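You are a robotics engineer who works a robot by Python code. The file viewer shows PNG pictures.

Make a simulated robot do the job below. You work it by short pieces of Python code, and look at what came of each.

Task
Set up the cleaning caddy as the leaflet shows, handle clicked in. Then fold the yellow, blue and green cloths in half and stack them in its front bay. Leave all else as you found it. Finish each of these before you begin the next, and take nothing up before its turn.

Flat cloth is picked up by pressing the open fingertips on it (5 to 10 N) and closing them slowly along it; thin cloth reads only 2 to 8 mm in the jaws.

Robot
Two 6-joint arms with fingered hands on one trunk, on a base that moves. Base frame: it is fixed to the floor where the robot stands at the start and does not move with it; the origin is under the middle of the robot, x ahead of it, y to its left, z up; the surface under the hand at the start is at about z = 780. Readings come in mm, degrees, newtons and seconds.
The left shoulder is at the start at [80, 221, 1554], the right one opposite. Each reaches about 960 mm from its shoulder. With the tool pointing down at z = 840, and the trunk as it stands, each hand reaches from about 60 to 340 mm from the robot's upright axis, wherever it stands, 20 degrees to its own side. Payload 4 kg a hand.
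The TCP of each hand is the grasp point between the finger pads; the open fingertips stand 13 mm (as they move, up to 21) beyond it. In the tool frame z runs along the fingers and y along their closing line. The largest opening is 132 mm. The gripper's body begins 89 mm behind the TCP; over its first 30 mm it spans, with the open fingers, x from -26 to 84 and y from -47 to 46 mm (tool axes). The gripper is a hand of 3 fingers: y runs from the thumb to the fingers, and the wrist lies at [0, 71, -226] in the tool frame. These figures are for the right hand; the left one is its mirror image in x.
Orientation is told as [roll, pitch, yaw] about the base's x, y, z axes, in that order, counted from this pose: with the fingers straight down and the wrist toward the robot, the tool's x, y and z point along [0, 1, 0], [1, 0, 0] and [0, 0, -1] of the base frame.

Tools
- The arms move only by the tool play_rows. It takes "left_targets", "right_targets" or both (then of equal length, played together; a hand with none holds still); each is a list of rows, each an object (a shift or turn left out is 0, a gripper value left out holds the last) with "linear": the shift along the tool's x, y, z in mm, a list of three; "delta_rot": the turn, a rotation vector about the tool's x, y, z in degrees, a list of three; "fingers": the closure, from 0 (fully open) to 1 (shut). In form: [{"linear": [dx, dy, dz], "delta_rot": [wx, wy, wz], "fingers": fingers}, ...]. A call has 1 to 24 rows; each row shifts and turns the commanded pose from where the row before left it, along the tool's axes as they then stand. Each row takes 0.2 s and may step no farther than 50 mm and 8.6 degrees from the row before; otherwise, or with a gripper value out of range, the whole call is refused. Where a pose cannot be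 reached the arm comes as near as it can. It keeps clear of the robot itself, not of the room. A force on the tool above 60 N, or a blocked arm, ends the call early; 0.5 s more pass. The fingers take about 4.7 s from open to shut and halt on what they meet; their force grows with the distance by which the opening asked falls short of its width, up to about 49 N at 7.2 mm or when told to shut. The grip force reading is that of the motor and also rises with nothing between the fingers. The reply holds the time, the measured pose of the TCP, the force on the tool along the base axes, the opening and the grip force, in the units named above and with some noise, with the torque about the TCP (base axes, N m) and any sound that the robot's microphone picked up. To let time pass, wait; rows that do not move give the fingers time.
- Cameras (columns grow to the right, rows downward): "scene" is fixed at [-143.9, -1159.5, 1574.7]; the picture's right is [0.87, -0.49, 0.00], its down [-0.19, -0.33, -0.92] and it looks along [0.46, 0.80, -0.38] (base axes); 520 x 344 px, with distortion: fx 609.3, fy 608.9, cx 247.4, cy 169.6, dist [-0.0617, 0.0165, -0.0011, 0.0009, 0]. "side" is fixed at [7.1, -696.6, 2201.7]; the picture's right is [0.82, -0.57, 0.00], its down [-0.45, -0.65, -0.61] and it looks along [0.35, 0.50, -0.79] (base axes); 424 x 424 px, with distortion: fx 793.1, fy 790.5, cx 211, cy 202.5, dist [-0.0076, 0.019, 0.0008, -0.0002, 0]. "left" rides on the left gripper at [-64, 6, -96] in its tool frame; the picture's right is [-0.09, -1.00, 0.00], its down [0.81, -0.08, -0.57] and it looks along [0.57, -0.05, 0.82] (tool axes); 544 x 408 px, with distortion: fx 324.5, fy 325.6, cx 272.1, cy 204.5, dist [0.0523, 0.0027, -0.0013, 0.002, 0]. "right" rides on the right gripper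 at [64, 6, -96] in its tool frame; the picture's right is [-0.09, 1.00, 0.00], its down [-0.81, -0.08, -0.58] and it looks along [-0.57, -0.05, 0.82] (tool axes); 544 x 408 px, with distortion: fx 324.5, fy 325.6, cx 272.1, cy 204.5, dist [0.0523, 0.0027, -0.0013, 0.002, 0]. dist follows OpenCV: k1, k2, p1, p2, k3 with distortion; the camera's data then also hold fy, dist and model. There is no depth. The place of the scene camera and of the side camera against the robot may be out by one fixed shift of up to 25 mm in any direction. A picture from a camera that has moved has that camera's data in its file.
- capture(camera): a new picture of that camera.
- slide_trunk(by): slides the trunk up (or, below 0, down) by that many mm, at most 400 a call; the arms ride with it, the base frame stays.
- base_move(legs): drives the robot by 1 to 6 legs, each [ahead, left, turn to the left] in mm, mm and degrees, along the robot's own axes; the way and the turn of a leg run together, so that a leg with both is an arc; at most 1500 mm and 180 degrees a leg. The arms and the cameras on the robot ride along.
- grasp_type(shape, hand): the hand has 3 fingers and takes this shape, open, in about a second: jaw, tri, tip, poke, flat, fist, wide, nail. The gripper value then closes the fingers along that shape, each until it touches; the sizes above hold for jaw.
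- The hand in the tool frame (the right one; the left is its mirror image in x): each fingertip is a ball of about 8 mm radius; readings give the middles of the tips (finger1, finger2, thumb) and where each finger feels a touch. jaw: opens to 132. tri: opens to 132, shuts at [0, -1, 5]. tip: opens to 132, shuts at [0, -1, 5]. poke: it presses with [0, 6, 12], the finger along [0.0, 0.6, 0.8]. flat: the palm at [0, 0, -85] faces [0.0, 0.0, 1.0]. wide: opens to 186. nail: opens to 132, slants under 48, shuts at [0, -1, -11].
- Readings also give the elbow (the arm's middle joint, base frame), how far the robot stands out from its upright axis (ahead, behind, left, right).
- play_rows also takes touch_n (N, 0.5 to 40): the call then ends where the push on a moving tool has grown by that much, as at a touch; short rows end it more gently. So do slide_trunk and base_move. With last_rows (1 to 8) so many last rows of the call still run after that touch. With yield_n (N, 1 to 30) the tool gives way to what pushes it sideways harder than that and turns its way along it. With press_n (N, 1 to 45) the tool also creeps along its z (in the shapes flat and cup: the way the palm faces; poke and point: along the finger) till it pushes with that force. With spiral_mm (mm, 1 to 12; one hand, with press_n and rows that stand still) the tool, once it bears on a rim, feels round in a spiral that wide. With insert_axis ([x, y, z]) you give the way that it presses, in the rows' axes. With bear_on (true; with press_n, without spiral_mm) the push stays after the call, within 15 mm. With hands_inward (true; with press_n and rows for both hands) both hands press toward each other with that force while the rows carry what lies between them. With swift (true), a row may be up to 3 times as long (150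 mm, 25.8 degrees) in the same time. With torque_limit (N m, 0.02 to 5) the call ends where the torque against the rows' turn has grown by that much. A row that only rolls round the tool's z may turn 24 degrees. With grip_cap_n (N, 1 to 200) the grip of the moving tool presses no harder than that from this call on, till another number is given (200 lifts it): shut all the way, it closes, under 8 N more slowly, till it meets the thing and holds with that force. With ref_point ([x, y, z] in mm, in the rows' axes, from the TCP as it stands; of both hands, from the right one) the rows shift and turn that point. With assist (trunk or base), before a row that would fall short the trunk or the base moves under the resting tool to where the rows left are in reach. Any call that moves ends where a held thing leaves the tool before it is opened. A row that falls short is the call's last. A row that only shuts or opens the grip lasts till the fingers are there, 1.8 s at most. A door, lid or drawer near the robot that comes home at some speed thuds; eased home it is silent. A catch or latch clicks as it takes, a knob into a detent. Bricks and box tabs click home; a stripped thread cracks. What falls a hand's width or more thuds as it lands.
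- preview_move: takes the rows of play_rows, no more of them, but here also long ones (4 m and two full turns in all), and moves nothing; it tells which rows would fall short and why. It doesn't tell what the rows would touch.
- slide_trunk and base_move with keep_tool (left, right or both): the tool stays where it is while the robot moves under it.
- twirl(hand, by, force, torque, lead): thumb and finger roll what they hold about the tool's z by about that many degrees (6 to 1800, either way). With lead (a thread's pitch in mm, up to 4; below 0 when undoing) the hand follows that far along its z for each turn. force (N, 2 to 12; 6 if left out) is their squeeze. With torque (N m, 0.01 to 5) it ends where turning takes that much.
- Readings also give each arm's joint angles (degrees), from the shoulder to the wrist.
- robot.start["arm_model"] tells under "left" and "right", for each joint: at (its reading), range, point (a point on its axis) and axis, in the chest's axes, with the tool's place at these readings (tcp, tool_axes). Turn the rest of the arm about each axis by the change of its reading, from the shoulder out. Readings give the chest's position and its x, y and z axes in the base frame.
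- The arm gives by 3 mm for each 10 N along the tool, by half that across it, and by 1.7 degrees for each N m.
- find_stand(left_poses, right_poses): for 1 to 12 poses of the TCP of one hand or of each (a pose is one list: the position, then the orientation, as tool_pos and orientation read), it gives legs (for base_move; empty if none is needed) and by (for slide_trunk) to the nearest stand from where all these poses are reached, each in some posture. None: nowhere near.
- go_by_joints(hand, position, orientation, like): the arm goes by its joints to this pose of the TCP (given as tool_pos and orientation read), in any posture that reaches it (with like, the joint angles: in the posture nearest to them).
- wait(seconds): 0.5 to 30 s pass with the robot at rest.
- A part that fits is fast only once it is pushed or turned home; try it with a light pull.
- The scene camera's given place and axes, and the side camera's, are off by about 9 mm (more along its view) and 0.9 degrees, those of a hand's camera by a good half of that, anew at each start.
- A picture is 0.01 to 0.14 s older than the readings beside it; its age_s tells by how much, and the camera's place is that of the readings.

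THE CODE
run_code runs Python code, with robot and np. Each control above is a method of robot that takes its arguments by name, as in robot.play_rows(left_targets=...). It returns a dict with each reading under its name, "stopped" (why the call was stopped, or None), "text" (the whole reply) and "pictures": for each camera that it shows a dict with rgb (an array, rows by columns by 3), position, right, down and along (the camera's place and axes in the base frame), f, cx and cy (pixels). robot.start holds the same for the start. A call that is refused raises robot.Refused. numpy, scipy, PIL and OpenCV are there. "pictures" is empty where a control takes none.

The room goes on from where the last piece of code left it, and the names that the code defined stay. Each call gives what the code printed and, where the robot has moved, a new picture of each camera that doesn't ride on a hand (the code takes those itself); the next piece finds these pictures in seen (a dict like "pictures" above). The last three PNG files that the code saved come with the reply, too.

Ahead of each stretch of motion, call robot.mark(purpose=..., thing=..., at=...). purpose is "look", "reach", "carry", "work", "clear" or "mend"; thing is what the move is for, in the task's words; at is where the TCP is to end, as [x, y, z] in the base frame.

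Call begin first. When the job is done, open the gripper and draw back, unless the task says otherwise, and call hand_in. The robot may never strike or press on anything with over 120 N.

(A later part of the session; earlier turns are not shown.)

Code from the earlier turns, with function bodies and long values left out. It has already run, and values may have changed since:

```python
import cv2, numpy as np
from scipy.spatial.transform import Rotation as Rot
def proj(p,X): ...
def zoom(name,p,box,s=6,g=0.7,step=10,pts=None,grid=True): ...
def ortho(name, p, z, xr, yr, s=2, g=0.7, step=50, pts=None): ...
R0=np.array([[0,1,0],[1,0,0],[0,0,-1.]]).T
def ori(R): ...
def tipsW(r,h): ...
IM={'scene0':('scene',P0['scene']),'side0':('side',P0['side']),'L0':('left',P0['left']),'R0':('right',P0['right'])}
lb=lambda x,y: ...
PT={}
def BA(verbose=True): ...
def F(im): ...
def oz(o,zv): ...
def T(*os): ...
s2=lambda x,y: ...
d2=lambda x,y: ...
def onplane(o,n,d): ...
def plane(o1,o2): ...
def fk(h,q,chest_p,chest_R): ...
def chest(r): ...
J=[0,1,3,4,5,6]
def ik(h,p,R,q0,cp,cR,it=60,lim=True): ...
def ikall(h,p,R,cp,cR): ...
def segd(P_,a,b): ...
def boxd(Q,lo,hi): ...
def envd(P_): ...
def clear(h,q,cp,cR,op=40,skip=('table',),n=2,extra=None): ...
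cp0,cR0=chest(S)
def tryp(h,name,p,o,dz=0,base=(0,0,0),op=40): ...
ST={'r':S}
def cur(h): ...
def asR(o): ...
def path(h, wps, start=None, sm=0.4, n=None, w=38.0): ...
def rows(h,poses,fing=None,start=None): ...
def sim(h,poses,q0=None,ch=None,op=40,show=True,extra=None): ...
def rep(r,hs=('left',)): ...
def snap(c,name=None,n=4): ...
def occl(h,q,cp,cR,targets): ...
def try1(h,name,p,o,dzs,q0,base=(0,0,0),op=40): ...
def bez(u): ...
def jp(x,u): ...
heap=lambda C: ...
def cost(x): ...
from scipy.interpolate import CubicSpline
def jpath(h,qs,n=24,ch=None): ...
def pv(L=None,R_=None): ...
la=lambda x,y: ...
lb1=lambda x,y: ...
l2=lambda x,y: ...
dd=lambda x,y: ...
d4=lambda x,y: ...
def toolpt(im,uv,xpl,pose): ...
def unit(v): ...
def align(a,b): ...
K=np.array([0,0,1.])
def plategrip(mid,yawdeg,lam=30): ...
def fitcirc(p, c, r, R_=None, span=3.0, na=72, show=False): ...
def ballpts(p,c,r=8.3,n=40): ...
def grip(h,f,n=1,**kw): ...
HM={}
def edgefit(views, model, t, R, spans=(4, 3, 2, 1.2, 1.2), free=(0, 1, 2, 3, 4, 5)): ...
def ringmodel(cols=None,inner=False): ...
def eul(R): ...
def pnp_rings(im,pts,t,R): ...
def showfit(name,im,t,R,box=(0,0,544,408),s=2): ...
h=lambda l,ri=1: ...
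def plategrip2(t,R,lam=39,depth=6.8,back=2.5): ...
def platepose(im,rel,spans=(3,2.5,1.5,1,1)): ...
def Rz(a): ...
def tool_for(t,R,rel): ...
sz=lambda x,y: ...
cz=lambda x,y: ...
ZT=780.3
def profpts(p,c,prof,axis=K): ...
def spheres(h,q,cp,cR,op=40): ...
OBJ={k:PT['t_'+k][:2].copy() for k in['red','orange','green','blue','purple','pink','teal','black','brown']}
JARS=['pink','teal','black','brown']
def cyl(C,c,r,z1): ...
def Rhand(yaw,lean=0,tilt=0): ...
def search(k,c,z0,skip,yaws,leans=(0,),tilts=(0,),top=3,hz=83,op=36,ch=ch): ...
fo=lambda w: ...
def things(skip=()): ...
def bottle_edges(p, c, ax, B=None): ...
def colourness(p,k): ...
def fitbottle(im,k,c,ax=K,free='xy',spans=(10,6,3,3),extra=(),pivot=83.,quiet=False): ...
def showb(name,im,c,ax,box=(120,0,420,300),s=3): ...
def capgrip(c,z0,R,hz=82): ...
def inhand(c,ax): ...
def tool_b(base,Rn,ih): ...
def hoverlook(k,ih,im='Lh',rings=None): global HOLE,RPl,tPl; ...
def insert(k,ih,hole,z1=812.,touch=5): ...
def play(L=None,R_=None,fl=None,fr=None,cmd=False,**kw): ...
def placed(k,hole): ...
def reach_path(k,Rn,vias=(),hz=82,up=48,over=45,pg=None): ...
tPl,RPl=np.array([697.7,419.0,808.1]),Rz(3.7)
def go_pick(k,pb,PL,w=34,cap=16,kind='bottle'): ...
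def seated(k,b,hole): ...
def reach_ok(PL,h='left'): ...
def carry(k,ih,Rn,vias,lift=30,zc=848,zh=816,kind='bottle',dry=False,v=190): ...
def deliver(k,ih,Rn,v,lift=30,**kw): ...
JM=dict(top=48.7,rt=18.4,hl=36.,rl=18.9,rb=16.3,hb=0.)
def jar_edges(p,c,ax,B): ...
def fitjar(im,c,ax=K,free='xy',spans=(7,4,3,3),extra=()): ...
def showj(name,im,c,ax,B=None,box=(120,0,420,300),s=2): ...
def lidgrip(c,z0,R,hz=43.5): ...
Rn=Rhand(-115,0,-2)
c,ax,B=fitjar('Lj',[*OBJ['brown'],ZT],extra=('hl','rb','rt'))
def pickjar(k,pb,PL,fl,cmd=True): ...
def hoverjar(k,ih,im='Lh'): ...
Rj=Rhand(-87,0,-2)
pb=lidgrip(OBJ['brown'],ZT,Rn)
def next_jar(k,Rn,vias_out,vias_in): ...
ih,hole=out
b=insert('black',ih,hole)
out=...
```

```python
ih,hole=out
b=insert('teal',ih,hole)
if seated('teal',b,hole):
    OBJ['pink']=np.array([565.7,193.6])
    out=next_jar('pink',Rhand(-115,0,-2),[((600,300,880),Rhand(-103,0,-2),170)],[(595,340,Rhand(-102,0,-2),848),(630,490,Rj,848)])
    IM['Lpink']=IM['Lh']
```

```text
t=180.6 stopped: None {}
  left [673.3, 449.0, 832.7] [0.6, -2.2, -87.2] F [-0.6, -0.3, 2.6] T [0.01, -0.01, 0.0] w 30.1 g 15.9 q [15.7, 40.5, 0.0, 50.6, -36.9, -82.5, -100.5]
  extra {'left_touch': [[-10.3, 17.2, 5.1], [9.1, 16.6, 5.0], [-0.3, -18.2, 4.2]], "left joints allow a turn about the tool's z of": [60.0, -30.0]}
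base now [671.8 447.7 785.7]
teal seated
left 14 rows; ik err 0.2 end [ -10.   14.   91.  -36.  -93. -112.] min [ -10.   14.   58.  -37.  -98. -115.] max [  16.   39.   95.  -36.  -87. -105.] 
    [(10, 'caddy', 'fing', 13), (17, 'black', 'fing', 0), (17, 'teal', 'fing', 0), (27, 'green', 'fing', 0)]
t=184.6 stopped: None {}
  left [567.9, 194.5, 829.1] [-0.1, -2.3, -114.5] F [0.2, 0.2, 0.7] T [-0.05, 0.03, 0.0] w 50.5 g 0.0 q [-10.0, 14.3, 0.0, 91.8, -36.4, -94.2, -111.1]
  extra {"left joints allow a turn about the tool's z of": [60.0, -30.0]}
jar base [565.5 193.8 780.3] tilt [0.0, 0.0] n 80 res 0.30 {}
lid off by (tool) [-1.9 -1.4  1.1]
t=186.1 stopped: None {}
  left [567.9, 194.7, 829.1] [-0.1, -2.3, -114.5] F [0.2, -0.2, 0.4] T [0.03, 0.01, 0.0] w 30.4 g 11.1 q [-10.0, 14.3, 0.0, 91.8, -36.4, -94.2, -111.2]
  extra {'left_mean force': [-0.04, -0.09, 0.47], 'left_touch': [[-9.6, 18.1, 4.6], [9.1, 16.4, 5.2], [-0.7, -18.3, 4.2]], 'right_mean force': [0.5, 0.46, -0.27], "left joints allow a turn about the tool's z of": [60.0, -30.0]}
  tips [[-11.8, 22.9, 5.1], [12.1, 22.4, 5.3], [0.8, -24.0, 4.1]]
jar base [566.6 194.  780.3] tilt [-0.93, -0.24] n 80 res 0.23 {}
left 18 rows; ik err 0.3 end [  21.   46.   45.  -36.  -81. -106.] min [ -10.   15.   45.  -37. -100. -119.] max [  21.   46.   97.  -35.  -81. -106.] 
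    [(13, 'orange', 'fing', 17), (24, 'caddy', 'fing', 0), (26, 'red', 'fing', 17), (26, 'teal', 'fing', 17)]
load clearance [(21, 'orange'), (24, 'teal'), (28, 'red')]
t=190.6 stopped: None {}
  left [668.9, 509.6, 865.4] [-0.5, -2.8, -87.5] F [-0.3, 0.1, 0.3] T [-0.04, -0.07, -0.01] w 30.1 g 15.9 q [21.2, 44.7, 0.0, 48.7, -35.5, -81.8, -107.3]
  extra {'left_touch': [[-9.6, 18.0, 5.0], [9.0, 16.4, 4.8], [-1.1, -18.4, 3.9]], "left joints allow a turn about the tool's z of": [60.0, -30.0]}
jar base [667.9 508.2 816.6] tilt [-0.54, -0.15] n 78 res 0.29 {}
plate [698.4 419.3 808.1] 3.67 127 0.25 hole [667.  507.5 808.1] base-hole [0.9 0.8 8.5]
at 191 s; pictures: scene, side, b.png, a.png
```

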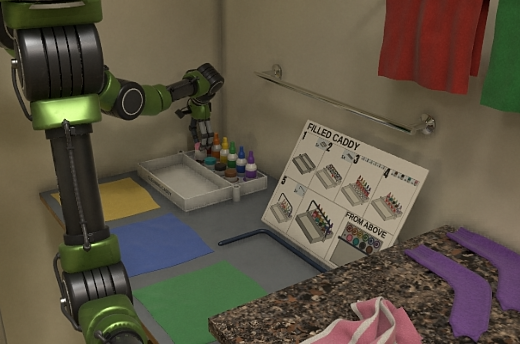

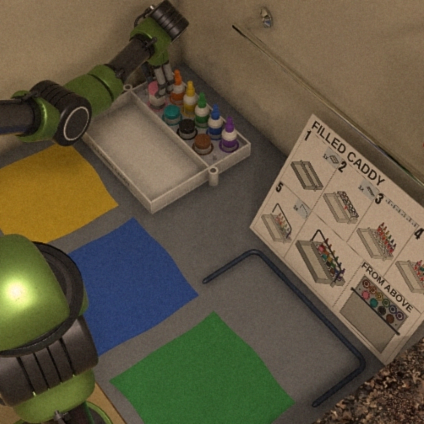

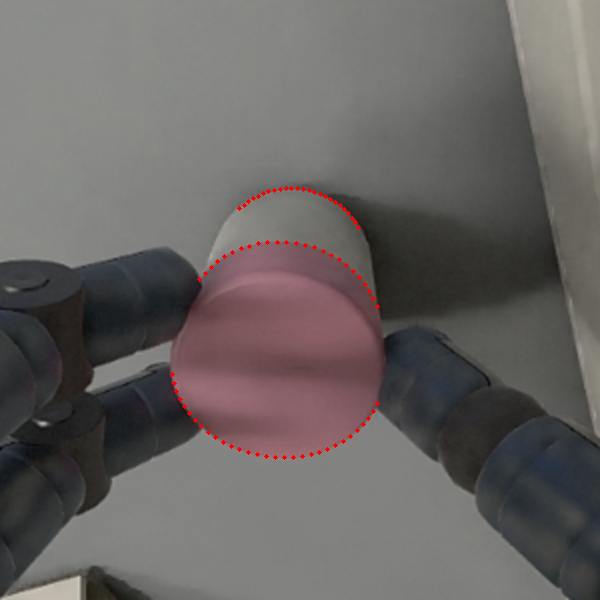

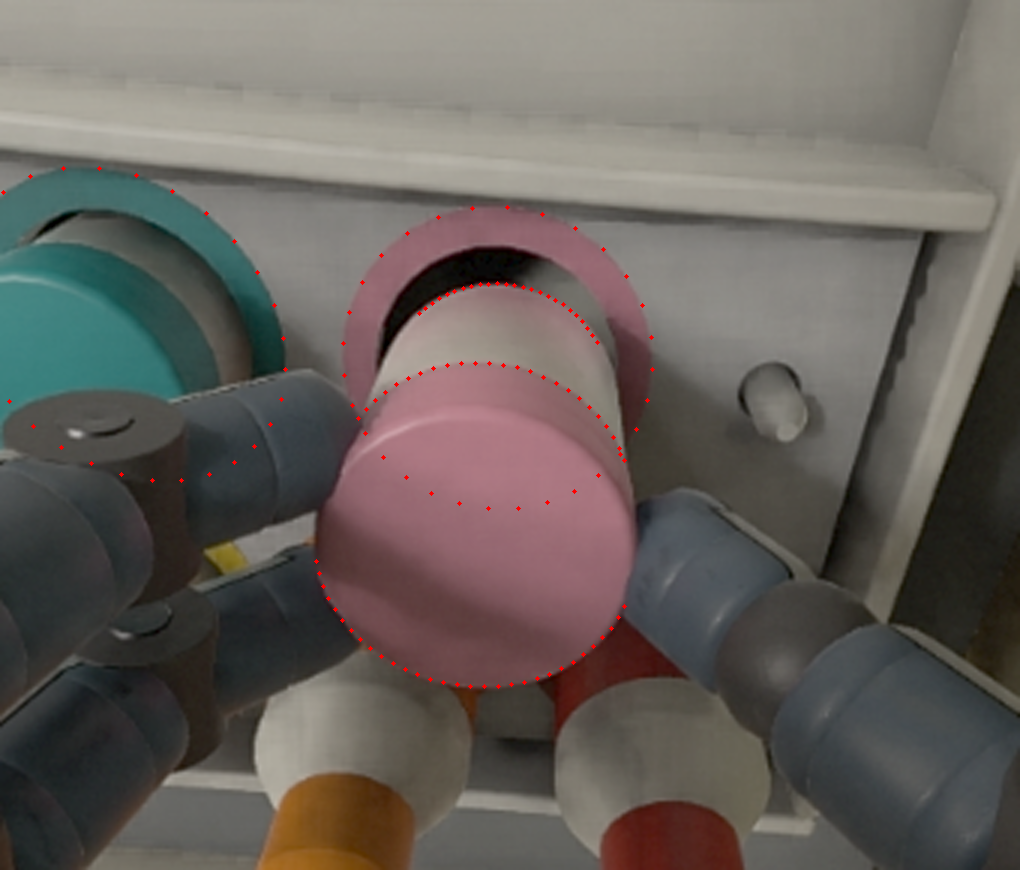

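```python
ih,hole=out
b=insert('pink',ih,hole); seated('pink',b,hole)
snap('side','side3',8); snap('scene','scene3',8)
def Cw(x,y,zz=0): return np.array([tPl[0],tPl[1],0])+RPl@np.array([x,y,0])+[0,0,zz]
tPl=np.array([698.2,419.1,808.1]); RPl=Rz(3.75)
for k in('sockL','sockR'): print(k,(PT[k]-[702.3,431.7,0])@Rz(3.2))
sL=Cw(-57,171.5,821.8); sR=Cw(-58,-168.5,821.8)
print('L ring',fitcirc(F('Lpink'),sL,6.8,span=3),fitcirc(F('Lpink'),sL,11.5,span=2.5))
for im in('side2','side3'): print(im,fitcirc(F(im),sL,6.5,span=3.5),fitcirc(F(im),sR,6.5,span=3.5))
zoom('a.png',F('Lpink'),(380,0,544,170),6,g=0.6,pts=proj(F('Lpink'),[sL]),step=20)
ortho('b.png',F('R0'),786.5,(470,650),(-20,70),6,step=20)
ortho('c.png',F('side3'),786.5,(460,680),(-330,70),3,step=20)
```

```text
t=193.0 stopped: None {}
  left [668.8, 508.0, 834.5] [-1.1, -2.9, -87.1] F [0.0, 0.1, 2.2] T [-0.01, 0.01, 0.01] w 30.1 g 15.6 q [21.0, 46.4, 0.0, 40.2, -36.3, -77.2, -103.2]
  extra {'left_touch': [[-9.0, 17.7, 4.8], [9.1, 15.7, 5.3], [-1.5, -17.9, 4.5]], "left joints allow a turn about the tool's z of": [60.0, -10.0]}
base now [667.3 506.5 785.7]
pink seated
sockL [-56.9 171.9 821.7]
sockR [ -58.6 -168.4  821.7]
L ring (array([630.6, 585.6, 821.8]), np.float64(7.035084141632944), 72, 0.004254216708143854) (array([630.6, 585.5, 821.8]), np.float64(11.508050025980435), 63, 0.008679344392170663)
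side2 (array([630.5, 586.5, 821.8]), np.float64(6.368622880089447), 72, 0.20569379433033497) (array([652.8, 247.3, 821.8]), np.float64(6.729381381786826), 72, 0.16062464971822976)
side3 (array([630.8, 586.8, 821.8]), np.float64(6.221585896569232), 70, 0.18932535433290365) (array([652.8, 247.3, 821.8]), np.float64(6.704856871364263), 72, 0.1760679696356835)
at 193 s; pictures: scene, side, a.png, b.png, c.png
```

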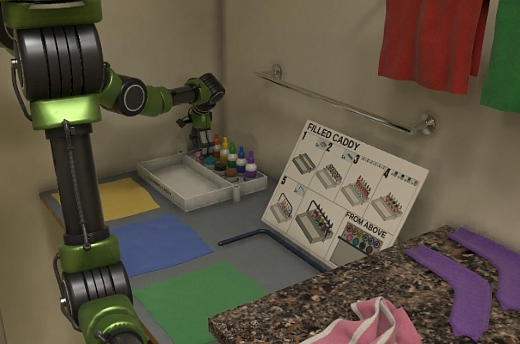

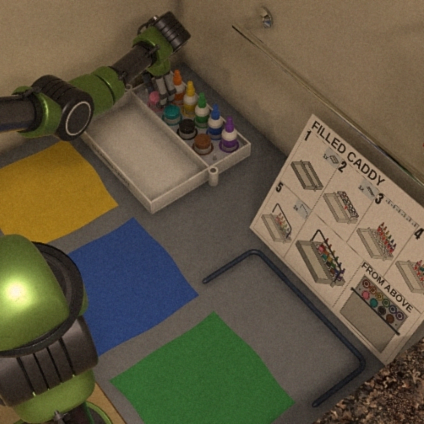

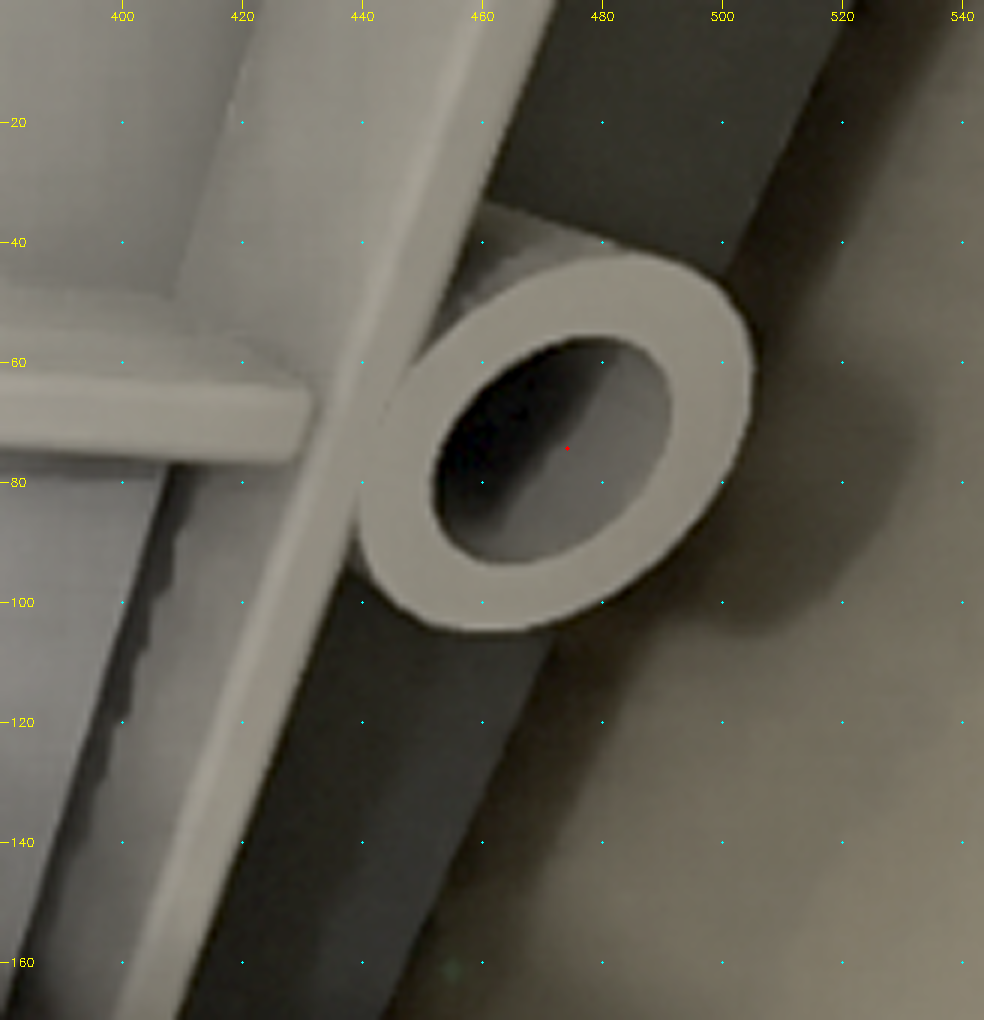

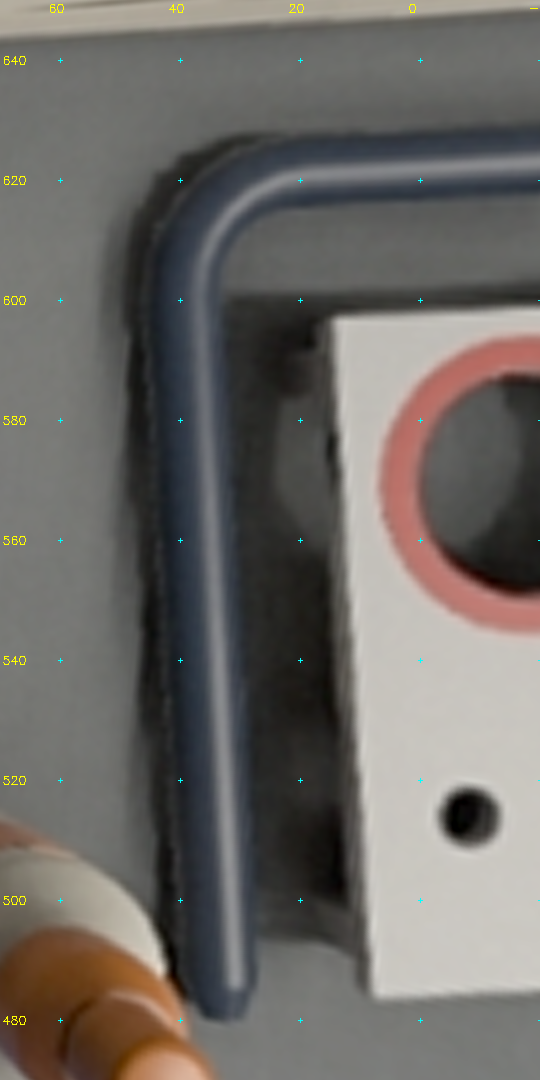

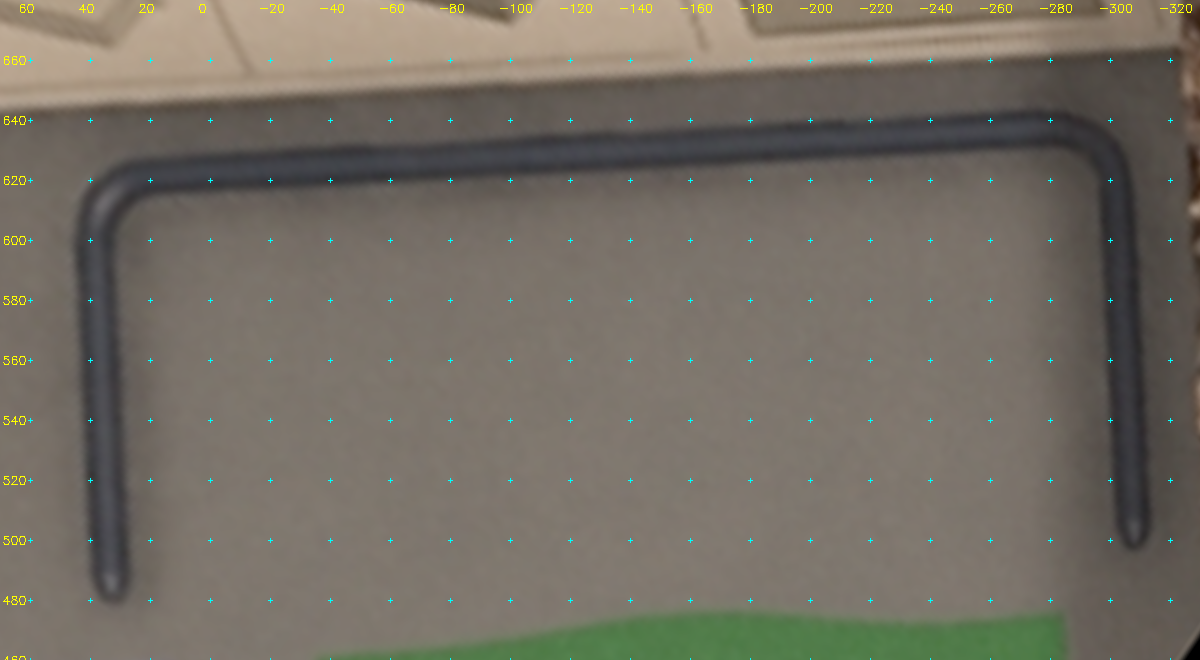

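```python
print(ST['r']['left_tool_pos'],ST['r']['left_gripper_width'],ST['r']['chest position'])
sL=np.array([630.6,585.8,821.8]); sR=np.array([652.8,246.6,821.8]); sM=(sL+sR)/2; yawS=np.degrees(np.arctan2(sR[0]-sL[0],sL[1]-sR[1])); print(sM,yawS,np.linalg.norm(sL-sR))
def Rfwd(yaw,pitch): return Rz(yaw)@Rot.from_euler('y',-pitch,degrees=True).as_matrix()@R0
print(Rfwd(0,90).T)
def chest_at(x,y,hd,dz): Rb_=Rz(hd); return Rb_@(cp0-[-1.5,1.2,0])+[x,y,dz],Rb_@cR0
bar=np.array([630.,-131,786.3])
for hd,dz in[(-18,-200),(-24,-200),(-30,-200)]:
    ch=chest_at(-1.5,1.2,hd,dz); print('heading',hd)
    q=[-10,40,0,40,20,-105,30]
    for n,p_,R_,op in[('hover',(590,-133,835),Rfwd(3,8),90),('land',(590,-133,797),Rfwd(3,0),90),('grasp',(610,-132,780),Rfwd(3,0),12),('lift',(607,-132,810),Rfwd(3,10),12),('mid',(590,-100,905),Rfwd(3,50),12),('up',(570,40,990),Rfwd(3,90),12),('over',(641.7,416.2,975),Rfwd(3.7,90),12),('home',(641.7,416.2,925),Rfwd(3.7,90),12)]:
        q,e=ik('left',p_,R_,q,*ch); print('  ',n,q[J].round(0),'ERR %.0f'%e if e>1 else '',clear('left',q,*ch,op,extra=things()))
```

```text
[668.8, 508.0, 834.5] 30.1 [2.3, -0.7, 1353.6]
[641.7 416.2 821.8] 3.744560204984259 339.9256977634965
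[[ 0.  1.  0.]
 [ 0.  0.  1.]
 [ 1.  0. -0.]]
heading -18
   hover [ -15.   33.   65.   22. -115.   44.] ERR 42 [(9, 'leaflet', 'fing'), (109, 'counter', 'cam')]
   land [ -13.   39.   46.   24. -115.   39.] ERR 15 [(-3, 'leaflet', 'fing'), (91, 'table', 'palm')]
   grasp [ -12.   47.   30.   22. -110.   34.]  [(2, 'leaflet', 'fing'), (77, 'table', 'palm')]
   lift [ -15.   34.   59.   19. -115.   41.] ERR 9 [(24, 'leaflet', 'fing'), (104, 'table', 'palm')]
   mid [ -24.   11.  105.   -7. -108.   43.]  [(99, 'leaflet', 'fing'), (147, 'table', 'elbow')]
   up [-20. -18. 127. -32. -70.  41.]  [(149, 'leaflet', 'fing'), (151, 'table', 'fore')]
   over [ 56.  -4. 112.  29. -66. -36.]  [(87, 'yellow', 'fing'), (88, 'green', 'fing')]
   home [ 56.  -5. 104.  31. -59. -41.]  [(41, 'caddy', 'fing'), (56, 'teal', 'fing')]
heading -24
   hover [  -9.   28.   73.   22. -115.   45.] ERR 58 [(3, 'leaflet', 'fing'), (107, 'counter', 'cam')]
   land [  -7.   34.   56.   25. -115.   41.] ERR 38 [(-14, 'leaflet', 'fing'), (89, 'table', 'palm')]
   grasp [  -6.   38.   45.   23. -115.   37.] ERR 8 [(0, 'leaflet', 'fing'), (75, 'table', 'palm')]
   lift [  -8.   29.   67.   19. -115.   41.] ERR 26 [(16, 'leaflet', 'fing'), (102, 'table', 'palm')]
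   mid [ -18.    7.  109.   -8. -109.   43.]  [(99, 'leaflet', 'fing'), (141, 'table', 'elbow')]
   up [-14. -22. 130. -32. -69.  42.]  [(149, 'leaflet', 'fing'), (155, 'table', 'fore')]
   over [ 66.  -5. 112.  31. -68. -40.]  [(87, 'yellow', 'fing'), (88, 'green', 'fing')]
   home [ 66.  -6. 105.  33. -61. -45.]  [(41, 'caddy', 'fing'), (56, 'teal', 'fing')]
heading -30
   hover [  -2.   24.   80.   23. -115.   45.] ERR 73 [(-1, 'leaflet', 'fing'), (105, 'counter', 'cam')]
   land [   0.   29.   64.   26. -115.   42.] ERR 56 [(-23, 'leaflet', 'fing'), (89, 'table', 'palm')]
   grasp [   1.   33.   55.   23. -115.   38.] ERR 31 [(-10, 'leaflet', 'fing'), (72, 'table', 'palm')]
   lift [  -1.   25.   74.   20. -115.   42.] ERR 41 [(10, 'leaflet', 'fing'), (102, 'table', 'palm')]
   mid [ -12.    4.  113.   -8. -110.   42.]  [(99, 'leaflet', 'fing'), (137, 'table', 'elbow')]
   up [ -6. -26. 133. -32. -67.  41.]  [(149, 'leaflet', 'fing'), (161, 'table', 'fore')]
   over [ 77.  -5. 112.  34. -70. -44.]  [(87, 'yellow', 'fing'), (88, 'green', 'fing')]
   home [ 77.  -5. 105.  36. -63. -49.]  [(41, 'caddy', 'fing'), (56, 'teal', 'fing')]
at 193 s; pictures: none, as the robot has not moved
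```

```python
KEY=[('hover',(596,-133,825),Rfwd(3,14),90),('land',(594,-133,797),Rfwd(3,4),90),('grasp',(608,-132,779),Rfwd(3,0),12),('lift',(606,-132,805),Rfwd(3,12),12),('mid',(590,-100,900),Rfwd(3,50),12),('up',(570,40,985),Rfwd(3,90),12),('home',(641.7,416.2,925),Rfwd(3.7,90),12)]
for hd,dz in[(-12,-220),(-15,-200),(-20,-160),(-25,-140),(-25,-120),(-30,-110),(-30,-90),(-35,-80),(-35,-60),(-40,-40)]:
    ch=chest_at(-1.5,1.2,hd,dz); q=[-10,40,0,40,20,-105,30]; s=''
    for n,p_,R_,op in KEY:
        q,e=ik('left',p_,R_,q,*ch,lim=False); s+=' %s(%d,%d%s)'%(n,q[3],q[5],' ERR' if e>1 else '')
    print(hd,dz,s,'q1',q[0].round())
```

```text
-12 -220  hover(63,-118) land(44,-116) grasp(15,-104 ERR) lift(55,-115) mid(101,-109) up(125,-72) home(106,-60) q1 47.0
-15 -200  hover(64,-117) land(45,-114) grasp(10,-100) lift(-31,-69) mid(-77,-13) up(-100,-59) home(-79,-48) q1 52.0
-20 -160  hover(64,-113) land(44,-110) grasp(16,-100 ERR) lift(55,-109) mid(100,-101) up(121,-63) home(98,-53) q1 60.0
-25 -140  hover(66,-111) land(47,-110) grasp(19,-99) lift(57,-108) mid(101,-98) up(120,-59) home(94,-53) q1 68.0
-25 -120  hover(62,-108) land(41,-105) grasp(1,-89 ERR) lift(-28,-63) mid(-74,-8) up(-92,-64) home(-66,-47) q1 68.0
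-30 -110  hover(66,-108) land(46,-107) grasp(12,-93) lift(56,-105) mid(100,-94) up(117,-53) home(88,-51) q1 77.0
-30 -90  hover(61,-105) land(39,-102) grasp(0,-86 ERR) lift(-27,-61) mid(-73,-7) up(-89,-66) home(-60,-46) q1 77.0
-35 -80  hover(64,-105) land(44,-103) grasp(-1,-84 ERR) lift(-31,-58) mid(-75,7) up(-89,69) home(-57,46) q1 85.0
-35 -60  hover(60,-101) land(35,-98) grasp(-4,-81 ERR) lift(-25,-60) mid(-71,-7) up(-85,-68) home(-52,-45) q1 85.0
-40 -40  hover(60,-99) land(35,-96) grasp(-4,-80 ERR) lift(-24,-58) mid(-71,8) up(-82,70) home(-46,43) q1 93.0
at 193 s; pictures: none, as the robot has not moved
```

```python
p,R_=cur('left')
robot.mark(purpose='clear',thing='pink jar',at=(p+[0,0,70]).round().tolist())
r=grip('left',fo(39))
r=rep(robot.slide_trunk(by=70)); print(r['chest position'])
ch=chest_at(-1.5,1.2,-30,-130)
qh,e=ik('left',(596,-133,828),Rfwd(3,10),[0,30,0,60,20,-110,40],*ch); print('hover',qh,e)
q1=[8,16,88,-18,-100,-45]
PL=jpath('left',[(17,30,64,-32,-88,-85),q1],n=12); sim('left',PL,op=60,extra=things()); print(PL[-1][0],ori(PL[-1][1]))
q1f=np.insert(np.array(q1,float),2,0)
for hd in(0,-10,-20,-30):
    c_=chest_at(-1.5,1.2,hd,-130); print(hd,fk('left',q1f,*c_)[0],clear('left',q1f,*c_,132,extra=things()))
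for u in np.linspace(0,1,6):
    q=q1f+(qh-q1f)*u; print(u,fk('left',q,*ch)[0],clear('left',q,*ch,132-42*u,skip=()))
```

```text
t=194.1 stopped: None {}
  left [668.5, 507.4, 832.7] [-1.2, -2.9, -87.1] F [0.4, -0.1, 0.8] T [0.0, 0.06, 0.02] w 38.1 g 0.1 q [21.0, 46.3, 0.0, 40.1, -36.4, -77.1, -103.1]
  extra {'left_mean force': [-0.01, 0.16, 1.77], 'right_mean force': [0.58, 0.46, -0.32], "left joints allow a turn about the tool's z of": [60.0, -10.0]}
  tips [[-11.9, 27.1, 4.7], [11.8, 25.4, 5.0], [0.9, -28.0, 3.5]]
t=195.4 stopped: None {}
  left [668.3, 508.1, 902.0] [-1.2, -2.9, -87.2] F [0.4, 0.0, 0.1] T [0.03, 0.05, 0.02] w 38.5 g 0.0 q [21.1, 46.4, 0.0, 39.7, -36.4, -76.8, -103.0]
[2.5, -0.4, 1424.1]
hover [  -2.2   23.9    0.    66.7   18.5 -114.7   39.4] 0.028816202637147795
left 12 rows; ik err 0.3 end [   8.   16.   88.  -18. -100.  -45.] min [   8.   16.   41.  -36. -100. -100.] max [ 21.  45.  88. -18. -78. -45.] 
    [(27, 'pink', 'fing', 2), (28, 'teal', 'fing', 4), (29, 'yellow', 'fing', 0), (30, 'black', 'fing', 3)]
[634.2 305.8 899.7] [ 18.  -29.4 -43.6]
0 [635.6 307.8 898.5] [(26, 'caddy', 'fing'), (45, 'purple', 'fing')]
-10 [679.2 192.5 898.5] [(23, 'leaflet', 'fing'), (28, 'caddy', 'fing')]
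-20 [702.1  71.4 898.5] [(-15, 'leaflet', 'fing'), (96, 'bwall', 'fing')]
-30 [703.6 -51.8 898.5] [(-6, 'leaflet', 'fing'), (108, 'bar', 'wrist')]
0.0 [703.6 -51.8 898.5] [(-6, 'leaflet', 'fing'), (67, 'table', 'fing')]
0.2 [697.  -79.6 883.9] [(-14, 'leaflet', 'fing'), (51, 'table', 'fing')]
0.4 [ 683.6 -100.6  868. ] [(-21, 'leaflet', 'fing'), (38, 'table', 'fing')]
0.6000000000000001 [ 662.3 -115.9  851.8] [(-19, 'leaflet', 'fing'), (29, 'table', 'fing')]
0.8 [ 632.9 -126.4  837.6] [(-6, 'leaflet', 'fing'), (24, 'table', 'fing')]
1.0 [ 596. -133.  828.] [(19, 'leaflet', 'fing'), (23, 'table', 'fing')]
at 195 s; pictures: scene, side
```

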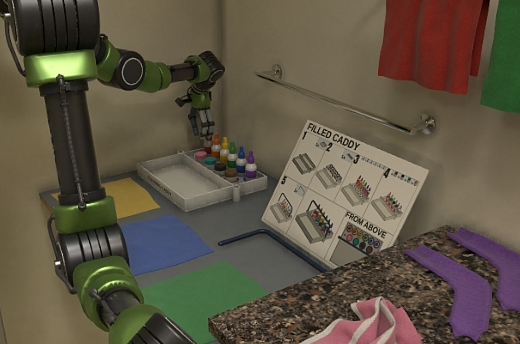

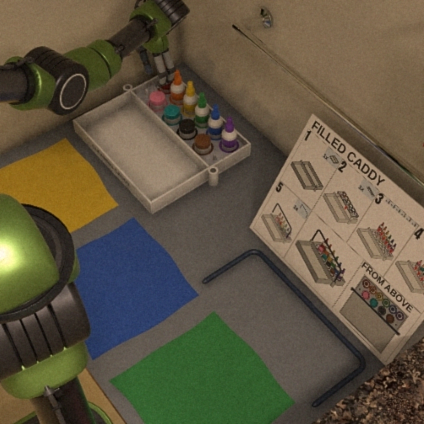

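```python
q1=[10,4,94,-28,-106,-62]
PL=jpath('left',[(17,26,68,-34,-91,-88),q1],n=9); sim('left',PL,op=60,extra=things()); print(PL[-1][0],ori(PL[-1][1]))
q1f=np.insert(np.array(q1,float),2,0)
for hd in(0,-10,-20,-30):
    c_=chest_at(-1.5,1.2,hd,-130); print(hd,fk('left',q1f,*c_)[0],clear('left',q1f,*c_,132,extra=things()))
qh,e=ik('left',(594,-133,820),Rfwd(3,8),qh,*ch); print(qh,e)
QA=[(3,0,89,-10,-113,-25),(-2,9,79,9,-114,16),qh[J]]
cs=CubicSpline(np.linspace(0,1,4),np.array([q1f]+[np.insert(np.array(q,float),2,0) for q in QA]),bc_type='natural')
for u in np.linspace(0,1,8):
    q=cs(u); print(round(u,2),q[5].round(1),fk('left',q,*ch)[0],clear('left',q,*ch,max(90,132-80*u),skip=()))
```

```text
left 9 rows; ik err 0.1 end [  10.    4.   94.  -28. -106.  -62.] min [  10.    4.   42.  -36. -106. -100.] max [ 21.  44.  94. -28. -78. -62.] 
    [(-9, 'caddy', 'fing', 7), (30, 'black', 'fing', 2), (30, 'pink', 'fing', 1), (31, 'teal', 'fing', 2)]
[488.  324.9 830.3] [  7.4 -12.2 -49.4]
0 [489.3 326.8 829.2] [(7, 'caddy', 'fing'), (113, 'brown', 'fing')]
-10 [538.4 236.6 829.2] [(-22, 'caddy', 'fing'), (103, 'leaflet', 'fing')]
-20 [571.1 139.3 829.2] [(34, 'caddy', 'fing'), (50, 'leaflet', 'fing')]
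-30 [586.4  37.7 829.2] [(51, 'leaflet', 'fing'), (120, 'table', 'cam')]
[  -1.8   25.1    0.    63.3   19.4 -114.3   38.8] 0.0011022239124428063
0.0 -106.0 [586.4  37.7 829.2] [(18, 'table', 'fing'), (51, 'leaflet', 'fing')]
0.14 -109.5 [543.9  14.2 797. ] [(-14, 'table', 'fing'), (62, 'leaflet', 'fing')]
0.29 -112.4 [511.7  -5.5 774.2] [(-21, 'table', 'fing'), (70, 'leaflet', 'fing')]
0.43 -113.8 [503.4 -30.8 764.7] [(-21, 'table', 'fing'), (67, 'leaflet', 'fing')]
0.57 -114.0 [514.8 -61.6 767.7] [(-24, 'table', 'fing'), (57, 'leaflet', 'fing')]
0.71 -114.0 [536.  -90.9 779. ] [(-22, 'table', 'fing'), (43, 'leaflet', 'fing')]
0.86 -114.1 [ 563.6 -114.2  796.4] [(-7, 'table', 'fing'), (29, 'leaflet', 'fing')]
1.0 -114.3 [ 594. -133.  820.] [(16, 'leaflet', 'fing'), (17, 'table', 'fing')]
at 195 s; pictures: none, as the robot has not moved
```

```python
def minpitch(h,p_,yaw,ch,q,lim=-111,az=None):
    for pit in range(0,70,2):
        R_=Rfwd(yaw,pit) if az is None else Rz(az)@Rot.from_euler('y',-pit,degrees=True).as_matrix()@Rz(yaw-az)@R0
        q2,e=ik(h,p_,R_,q,*ch,lim=False)
        if e<1 and q2[5]>=lim: return R_,pit,q2
chn=chest(ST['r']); P1=np.array([520,285,880.])
R1,pit,q1f=minpitch('left',P1,-35,chn,q1f,az=8); print(pit,q1f)
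PL=path('left',[((610,440,900),Rhand(-70,8),160),(P1,R1,160)]); sim('left',PL,op=60,extra=things())
for hd in(0,-10,-20,-30):
    c_=chest_at(-1.5,1.2,hd,-130); print(hd,fk('left',q1f,*c_)[0],clear('left',q1f,*c_,132,extra=things()))
st=fk('left',q1f,*ch)[:2]
R2,pit,q2=minpitch('left',(580,-75,858),-28,ch,q1f,az=-25,lim=-110); print(pit)
HOV=(np.array([592,-133,822.]),Rfwd(3,11))
sim('left',path('left',[((580,-75,858),R2,100),(*HOV,100)],start=st),q0=q1f,ch=ch,op=100);
```

```text
28 [   1.5    1.6    0.   103.4  -27.  -109.5  -38.1]
left 11 rows; ik err 0.2 end [   2.    2.  103.  -27. -110.  -38.] min [   2.    2.   42.  -40. -110. -101.] max [ 21.  45. 103. -27. -78. -38.] 
    [(31, 'caddy', 'fing', 10), (31, 'yellow', 'fing', 0), (35, 'orange', 'fing', 0), (39, 'red', 'fing', 0)]
0 [521.4 287.  879. ] [(20, 'caddy', 'fing'), (113, 'brown', 'fing')]
-10 [563.1 191.9 879. ] [(18, 'caddy', 'fing'), (85, 'leaflet', 'fing')]
-20 [587.6  90.9 879. ] [(60, 'leaflet', 'fing'), (94, 'caddy', 'fing')]
-30 [594.3 -12.7 879. ] [(68, 'leaflet', 'fing'), (149, 'table', 'cam')]
34
left 13 rows; ik err 0.2 end [  -3.   23.   68.   18. -113.   40.] min [  -3.    2.   68.  -26. -115.  -36.] max [   1.   23.  103.   18. -110.   40.] 
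    [(16, 'leaflet', 'fing', 12), (116, 'counter', 'cam', 12), (116, 'table', 'palm', 12), (127, 'bar', 'wrist', 12)]
at 195 s; pictures: none, as the robot has not moved
```

```python
P1=np.array([520,285,888.]); R1,pit,q1f=minpitch('left',P1,-35,chn,q1f,az=8)
robot.mark(purpose='reach',thing='caddy handle',at=[594,-133,797])
r=play(path('left',[((610,440,902),Rhand(-70,8),160),(P1,R1,160)]))
r=rep(robot.grasp_type(shape='nail',hand='left')); print(r['left_fingertips'])
r=rep(robot.base_move(legs=[[0,0,-30]]),('left','right')); print(r['robot x, y, heading'],r['chest position'])
ch=chest(r); q_=np.array(r['left_joint angles'])
R2,pit,q2=minpitch('left',(580,-75,858),-28,ch,q_,az=-25,lim=-108); print(pit)
PL=path('left',[((580,-75,858),R2,100),(*HOV,100)]); sim('left',PL,op=100); reach_ok(PL)
```

```text
t=198.2 stopped: None {}
  left [520.2, 284.6, 888.5] [20.1, -19.8, -38.6] F [0.4, 0.7, -0.6] T [-0.13, 0.08, -0.1] w 38.5 g 0.1 q [1.1, 1.5, 0.0, 105.2, -27.6, -111.2, -38.5]
  extra {"left joints allow a turn about the tool's z of": [130.0, -10.0]}
t=199.1 stopped: None {}
  left [520.3, 284.2, 889.2] [20.1, -19.8, -38.6] F [0.0, 0.9, -0.8] T [-0.15, -0.01, -0.12] w 132.0 g 0.1 q [1.1, 1.6, 0.0, 105.3, -27.6, -111.3, -38.6]
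[[-12.5, 72.8, 5.8], [12.1, 72.6, 5.7], [0.7, -74.6, 4.6]]
t=201.1 stopped: None {}
  left [592.8, -19.1, 889.0] [20.1, -19.8, -69.1] F [-0.1, 0.4, -0.7] T [-0.09, 0.0, -0.09] w 132.0 g 0.1 q [1.1, 1.6, 0.0, 105.2, -27.7, -111.3, -38.6]
  right [-259.7, -638.2, 888.8] [7.6, -6.2, 165.1] F [0.7, 0.3, -0.6] T [-0.08, 0.1, -0.02] w 131.8 g 0.0 q [94.3, 10.5, 0.0, 95.4, 36.1, -108.5, 77.9]
[2.8, 1.7, -30.6] [1.0, -1.8, 1423.8]
36
left 13 rows; ik err 0.2 end [  -2.   23.   67.   18. -113.   39.] min [  -2.    1.   67.  -26. -114.  -37.] max [   1.   23.  104.   18. -108.   39.] 
    [(16, 'leaflet', 'fing', 12), (116, 'counter', 'cam', 12), (116, 'table', 'palm', 12), (127, 'bar', 'wrist', 12)]
preview: every row is in reach
at 201 s; pictures: scene, side
```

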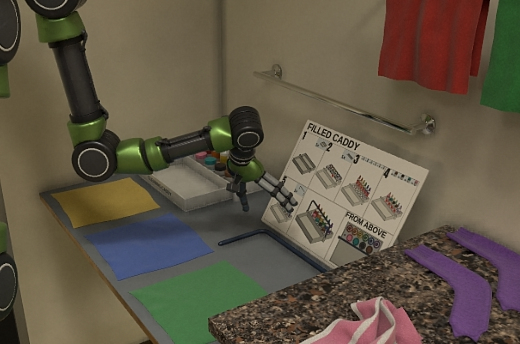

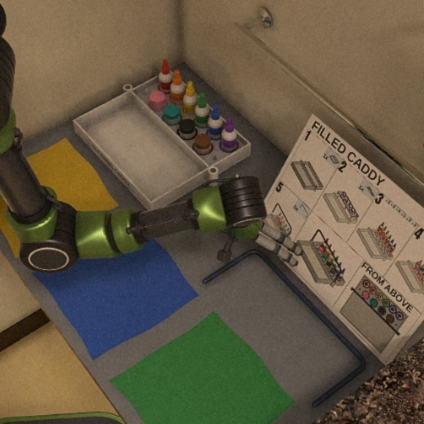

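```python
snap('side','side4',8); snap('scene','scene4',8)
r=play(PL,fl=fo(84)); print(r['left_fingertips'])
snap('left','LH1',5)
# handle model: origin at the middle of the bar, x toward the leg tips, y along the bar
def hpts(step=12):
    P_=[];T_=[]
    for y in np.arange(-144,145,step): P_.append([0,y,0]); T_.append([0,1,0])
    for sg in(1,-1):
        for x in np.arange(28,134,step*0.75): P_.append([x,sg*170,0]); T_.append([1,0,0])
    return np.array(P_,float),np.array(T_,float)
def hsil(p,t,R,step=12,rr=6.):
    P_,T_=hpts(step); X=P_@R.T+t; Tn=T_@R.T; v=X-p['position']; s=np.cross(Tn,v); s/=np.linalg.norm(s,axis=1)[:,None]
    return np.r_[X+rr*s,X-rr*s],np.r_[Tn,Tn],np.r_[s,-s]
tH=np.array([630,-131,786.3]); RH=Rz(3.05+180)
p=F('LH1'); X=hsil(p,tH,RH,6)[0]; X=X[(X-p['position'])@p['along']>30]
zoom('a.png',p,(0,0,544,408),2,g=0.6,step=40,pts=np.r_[proj(p,X),proj(p,[[656.6-0.058*(y+131),y,786] for y in range(-150,90,15)])])
ortho('b.png',p,786.3,(540,690),(-170,60),4,step=10,g=0.6);
```

```text
t=204.2 stopped: None {}
  left [591.4, -132.7, 822.0] [0.1, -11.0, 3.0] F [0.1, 0.3, -0.1] T [-0.06, 0.05, -0.03] w 84.8 g 0.1 q [-2.2, 21.9, 0.0, 69.0, 18.1, -114.0, 39.7]
  extra {"left joints allow a turn about the tool's z of": [0.0, -130.0]}
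[[-12.5, 50.3, 5.4], [13.0, 48.4, 6.2], [0.3, -51.0, 4.3]]
at 204 s; pictures: scene, side, a.png, b.png
```

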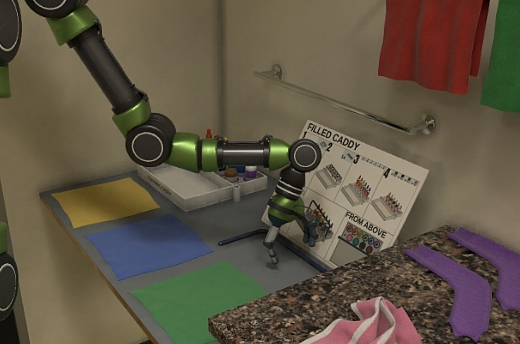

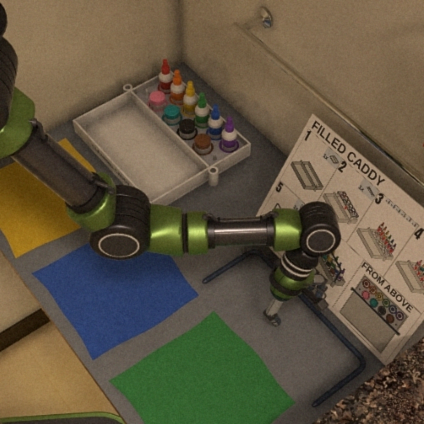

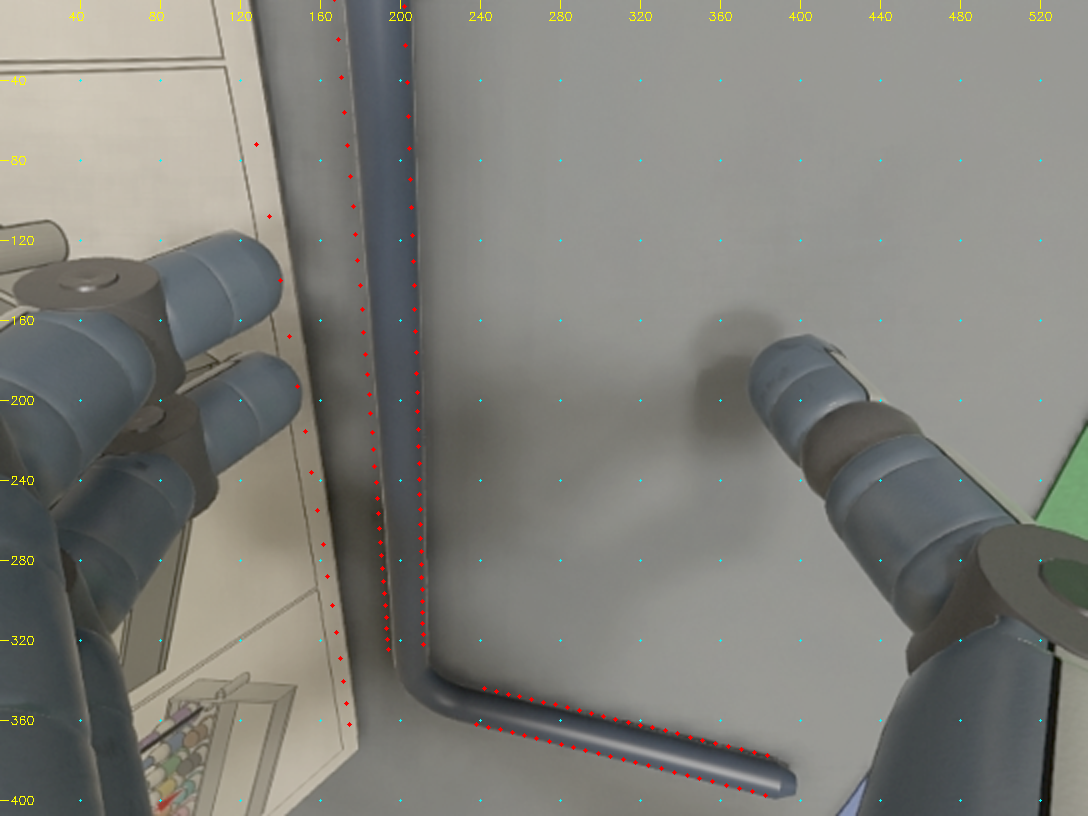

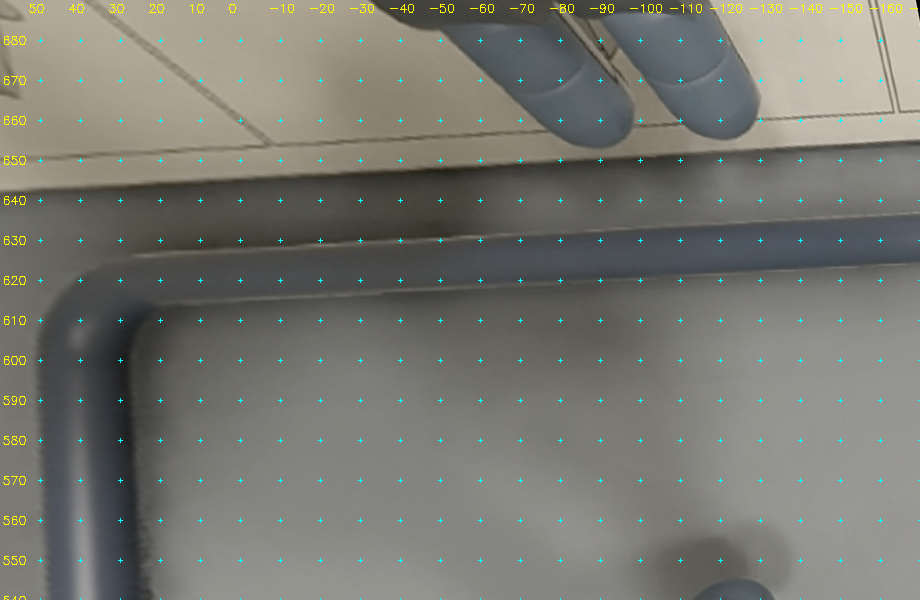

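```python
ch=chest(ST['r']); q_=np.array(ST['r']['left_joint angles'])
for p_,pit in[((592.6,-133,797),0),((592.6,-133,796),1.5),((592.6,-133,806),5),((610,-132,790),0),((610,-132,778),0),((608,-132,795),6)]:
    q,e=ik('left',p_,Rfwd(3,pit),q_,*ch,lim=False); print(p_,pit,q[J],round(e,1))
```

```text
(592.6, -133, 797) 0 [   0.8   32.    46.5   22.2 -112.3   34.9] 0.0
(592.6, -133, 796) 1.5 [   0.4   30.7   48.9   21.6 -111.9   35.3] 0.0
(592.6, -133, 806) 5 [  -0.4   27.3   56.9   20.5 -113.1   37. ] 0.1
(610, -132, 790) 0 [   1.7   37.    36.6   21.  -108.    32.1] 0.1
(610, -132, 778) 0 [   1.7   39.1   30.4   20.6 -104.3   30.6] 0.0
(608, -132, 795) 6 [   0.3   29.9   50.9   19.1 -109.3   34.9] 0.2
at 204 s; pictures: none, as the robot has not moved
```

```python
print(ST['r']['left_tool_pos'])
robot.mark(purpose='reach',thing='caddy handle',at=[592,-132,797])
r=play(path('left',[((592.2,-132,808),Rfwd(3,4),22),((592.2,-132,796),Rfwd(3,0.5),14)],sm=0.2,w=14),touch_n=3); print(tipsW(r,'left'))
snap('left','LH2',3); zoom('a.png',F('LH2'),(0,0,544,408),1,g=0.6,grid=False)
if tipsW(r,'left')[0,2]<795:
    r=grip('left',fo(49),grip_cap_n=200)
    snap('left','LH3',3); p=F('LH3'); ortho('b.png',p,786.3,(440,690),(-170,70),3,step=10,g=0.6); print(tipsW(r,'left'))
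```

```text
[591.4, -132.7, 822.0]
t=206.4 stopped: None {}
  left [592.8, -132.0, 796.2] [-0.2, -0.7, 3.1] F [0.2, -0.1, 0.7] T [0.01, -0.01, -0.01] w 84.8 g 0.1 q [0.6, 30.2, 0.0, 50.0, 22.2, -112.9, 35.5]
  extra {"left joints allow a turn about the tool's z of": [10.0, -130.0]}
[[ 643.8 -141.8  791.5]
 [ 642.3 -117.5  790.7]
 [ 541.9 -134.5  791.3]]
t=208.1 stopped: None {}
  left [592.6, -131.9, 796.0] [-0.2, -0.6, 3.1] F [0.1, -0.3, 0.1] T [0.03, 0.02, -0.02] w 48.9 g 0.0 q [0.6, 30.2, 0.0, 50.0, 22.2, -112.9, 35.5]
  extra {'left_mean force': [-0.03, 0.11, 0.59], 'right_mean force': [0.71, 0.27, -0.53], "left joints allow a turn about the tool's z of": [10.0, -130.0]}
  tips [[-12.5, 32.4, -9.5], [12.0, 32.2, -11.0], [0.1, -34.8, -11.4]]
[[ 625.5 -142.6  805.9]
 [ 624.  -118.1  807.3]
 [ 557.7 -133.6  807. ]]
at 208 s; pictures: scene, side, a.png, b.png
```

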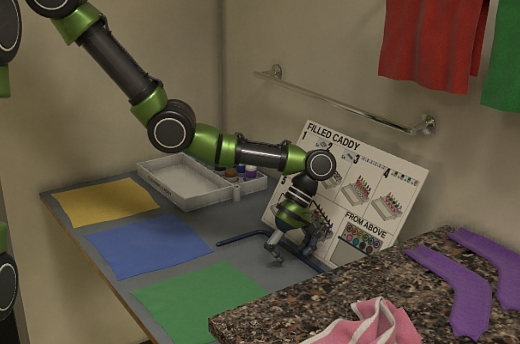

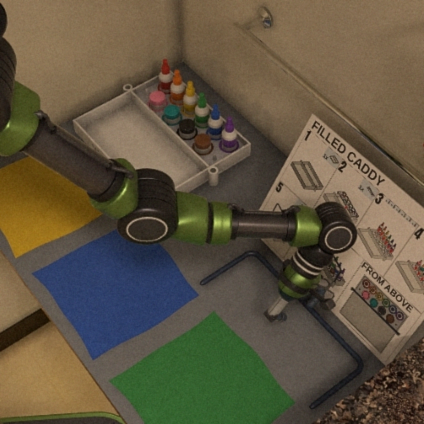

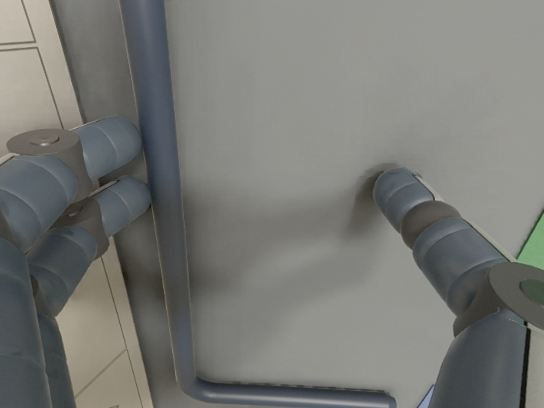

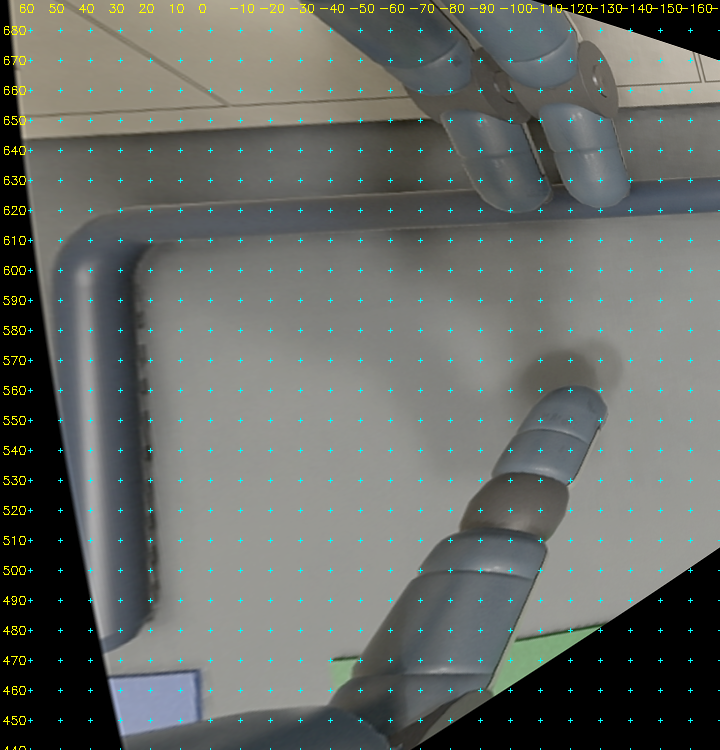

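```python
zoom('a.png',F('LH3'),(0,60,544,340),2,g=0.6,step=20)
```

```text
at 208 s; pictures: a.png
```

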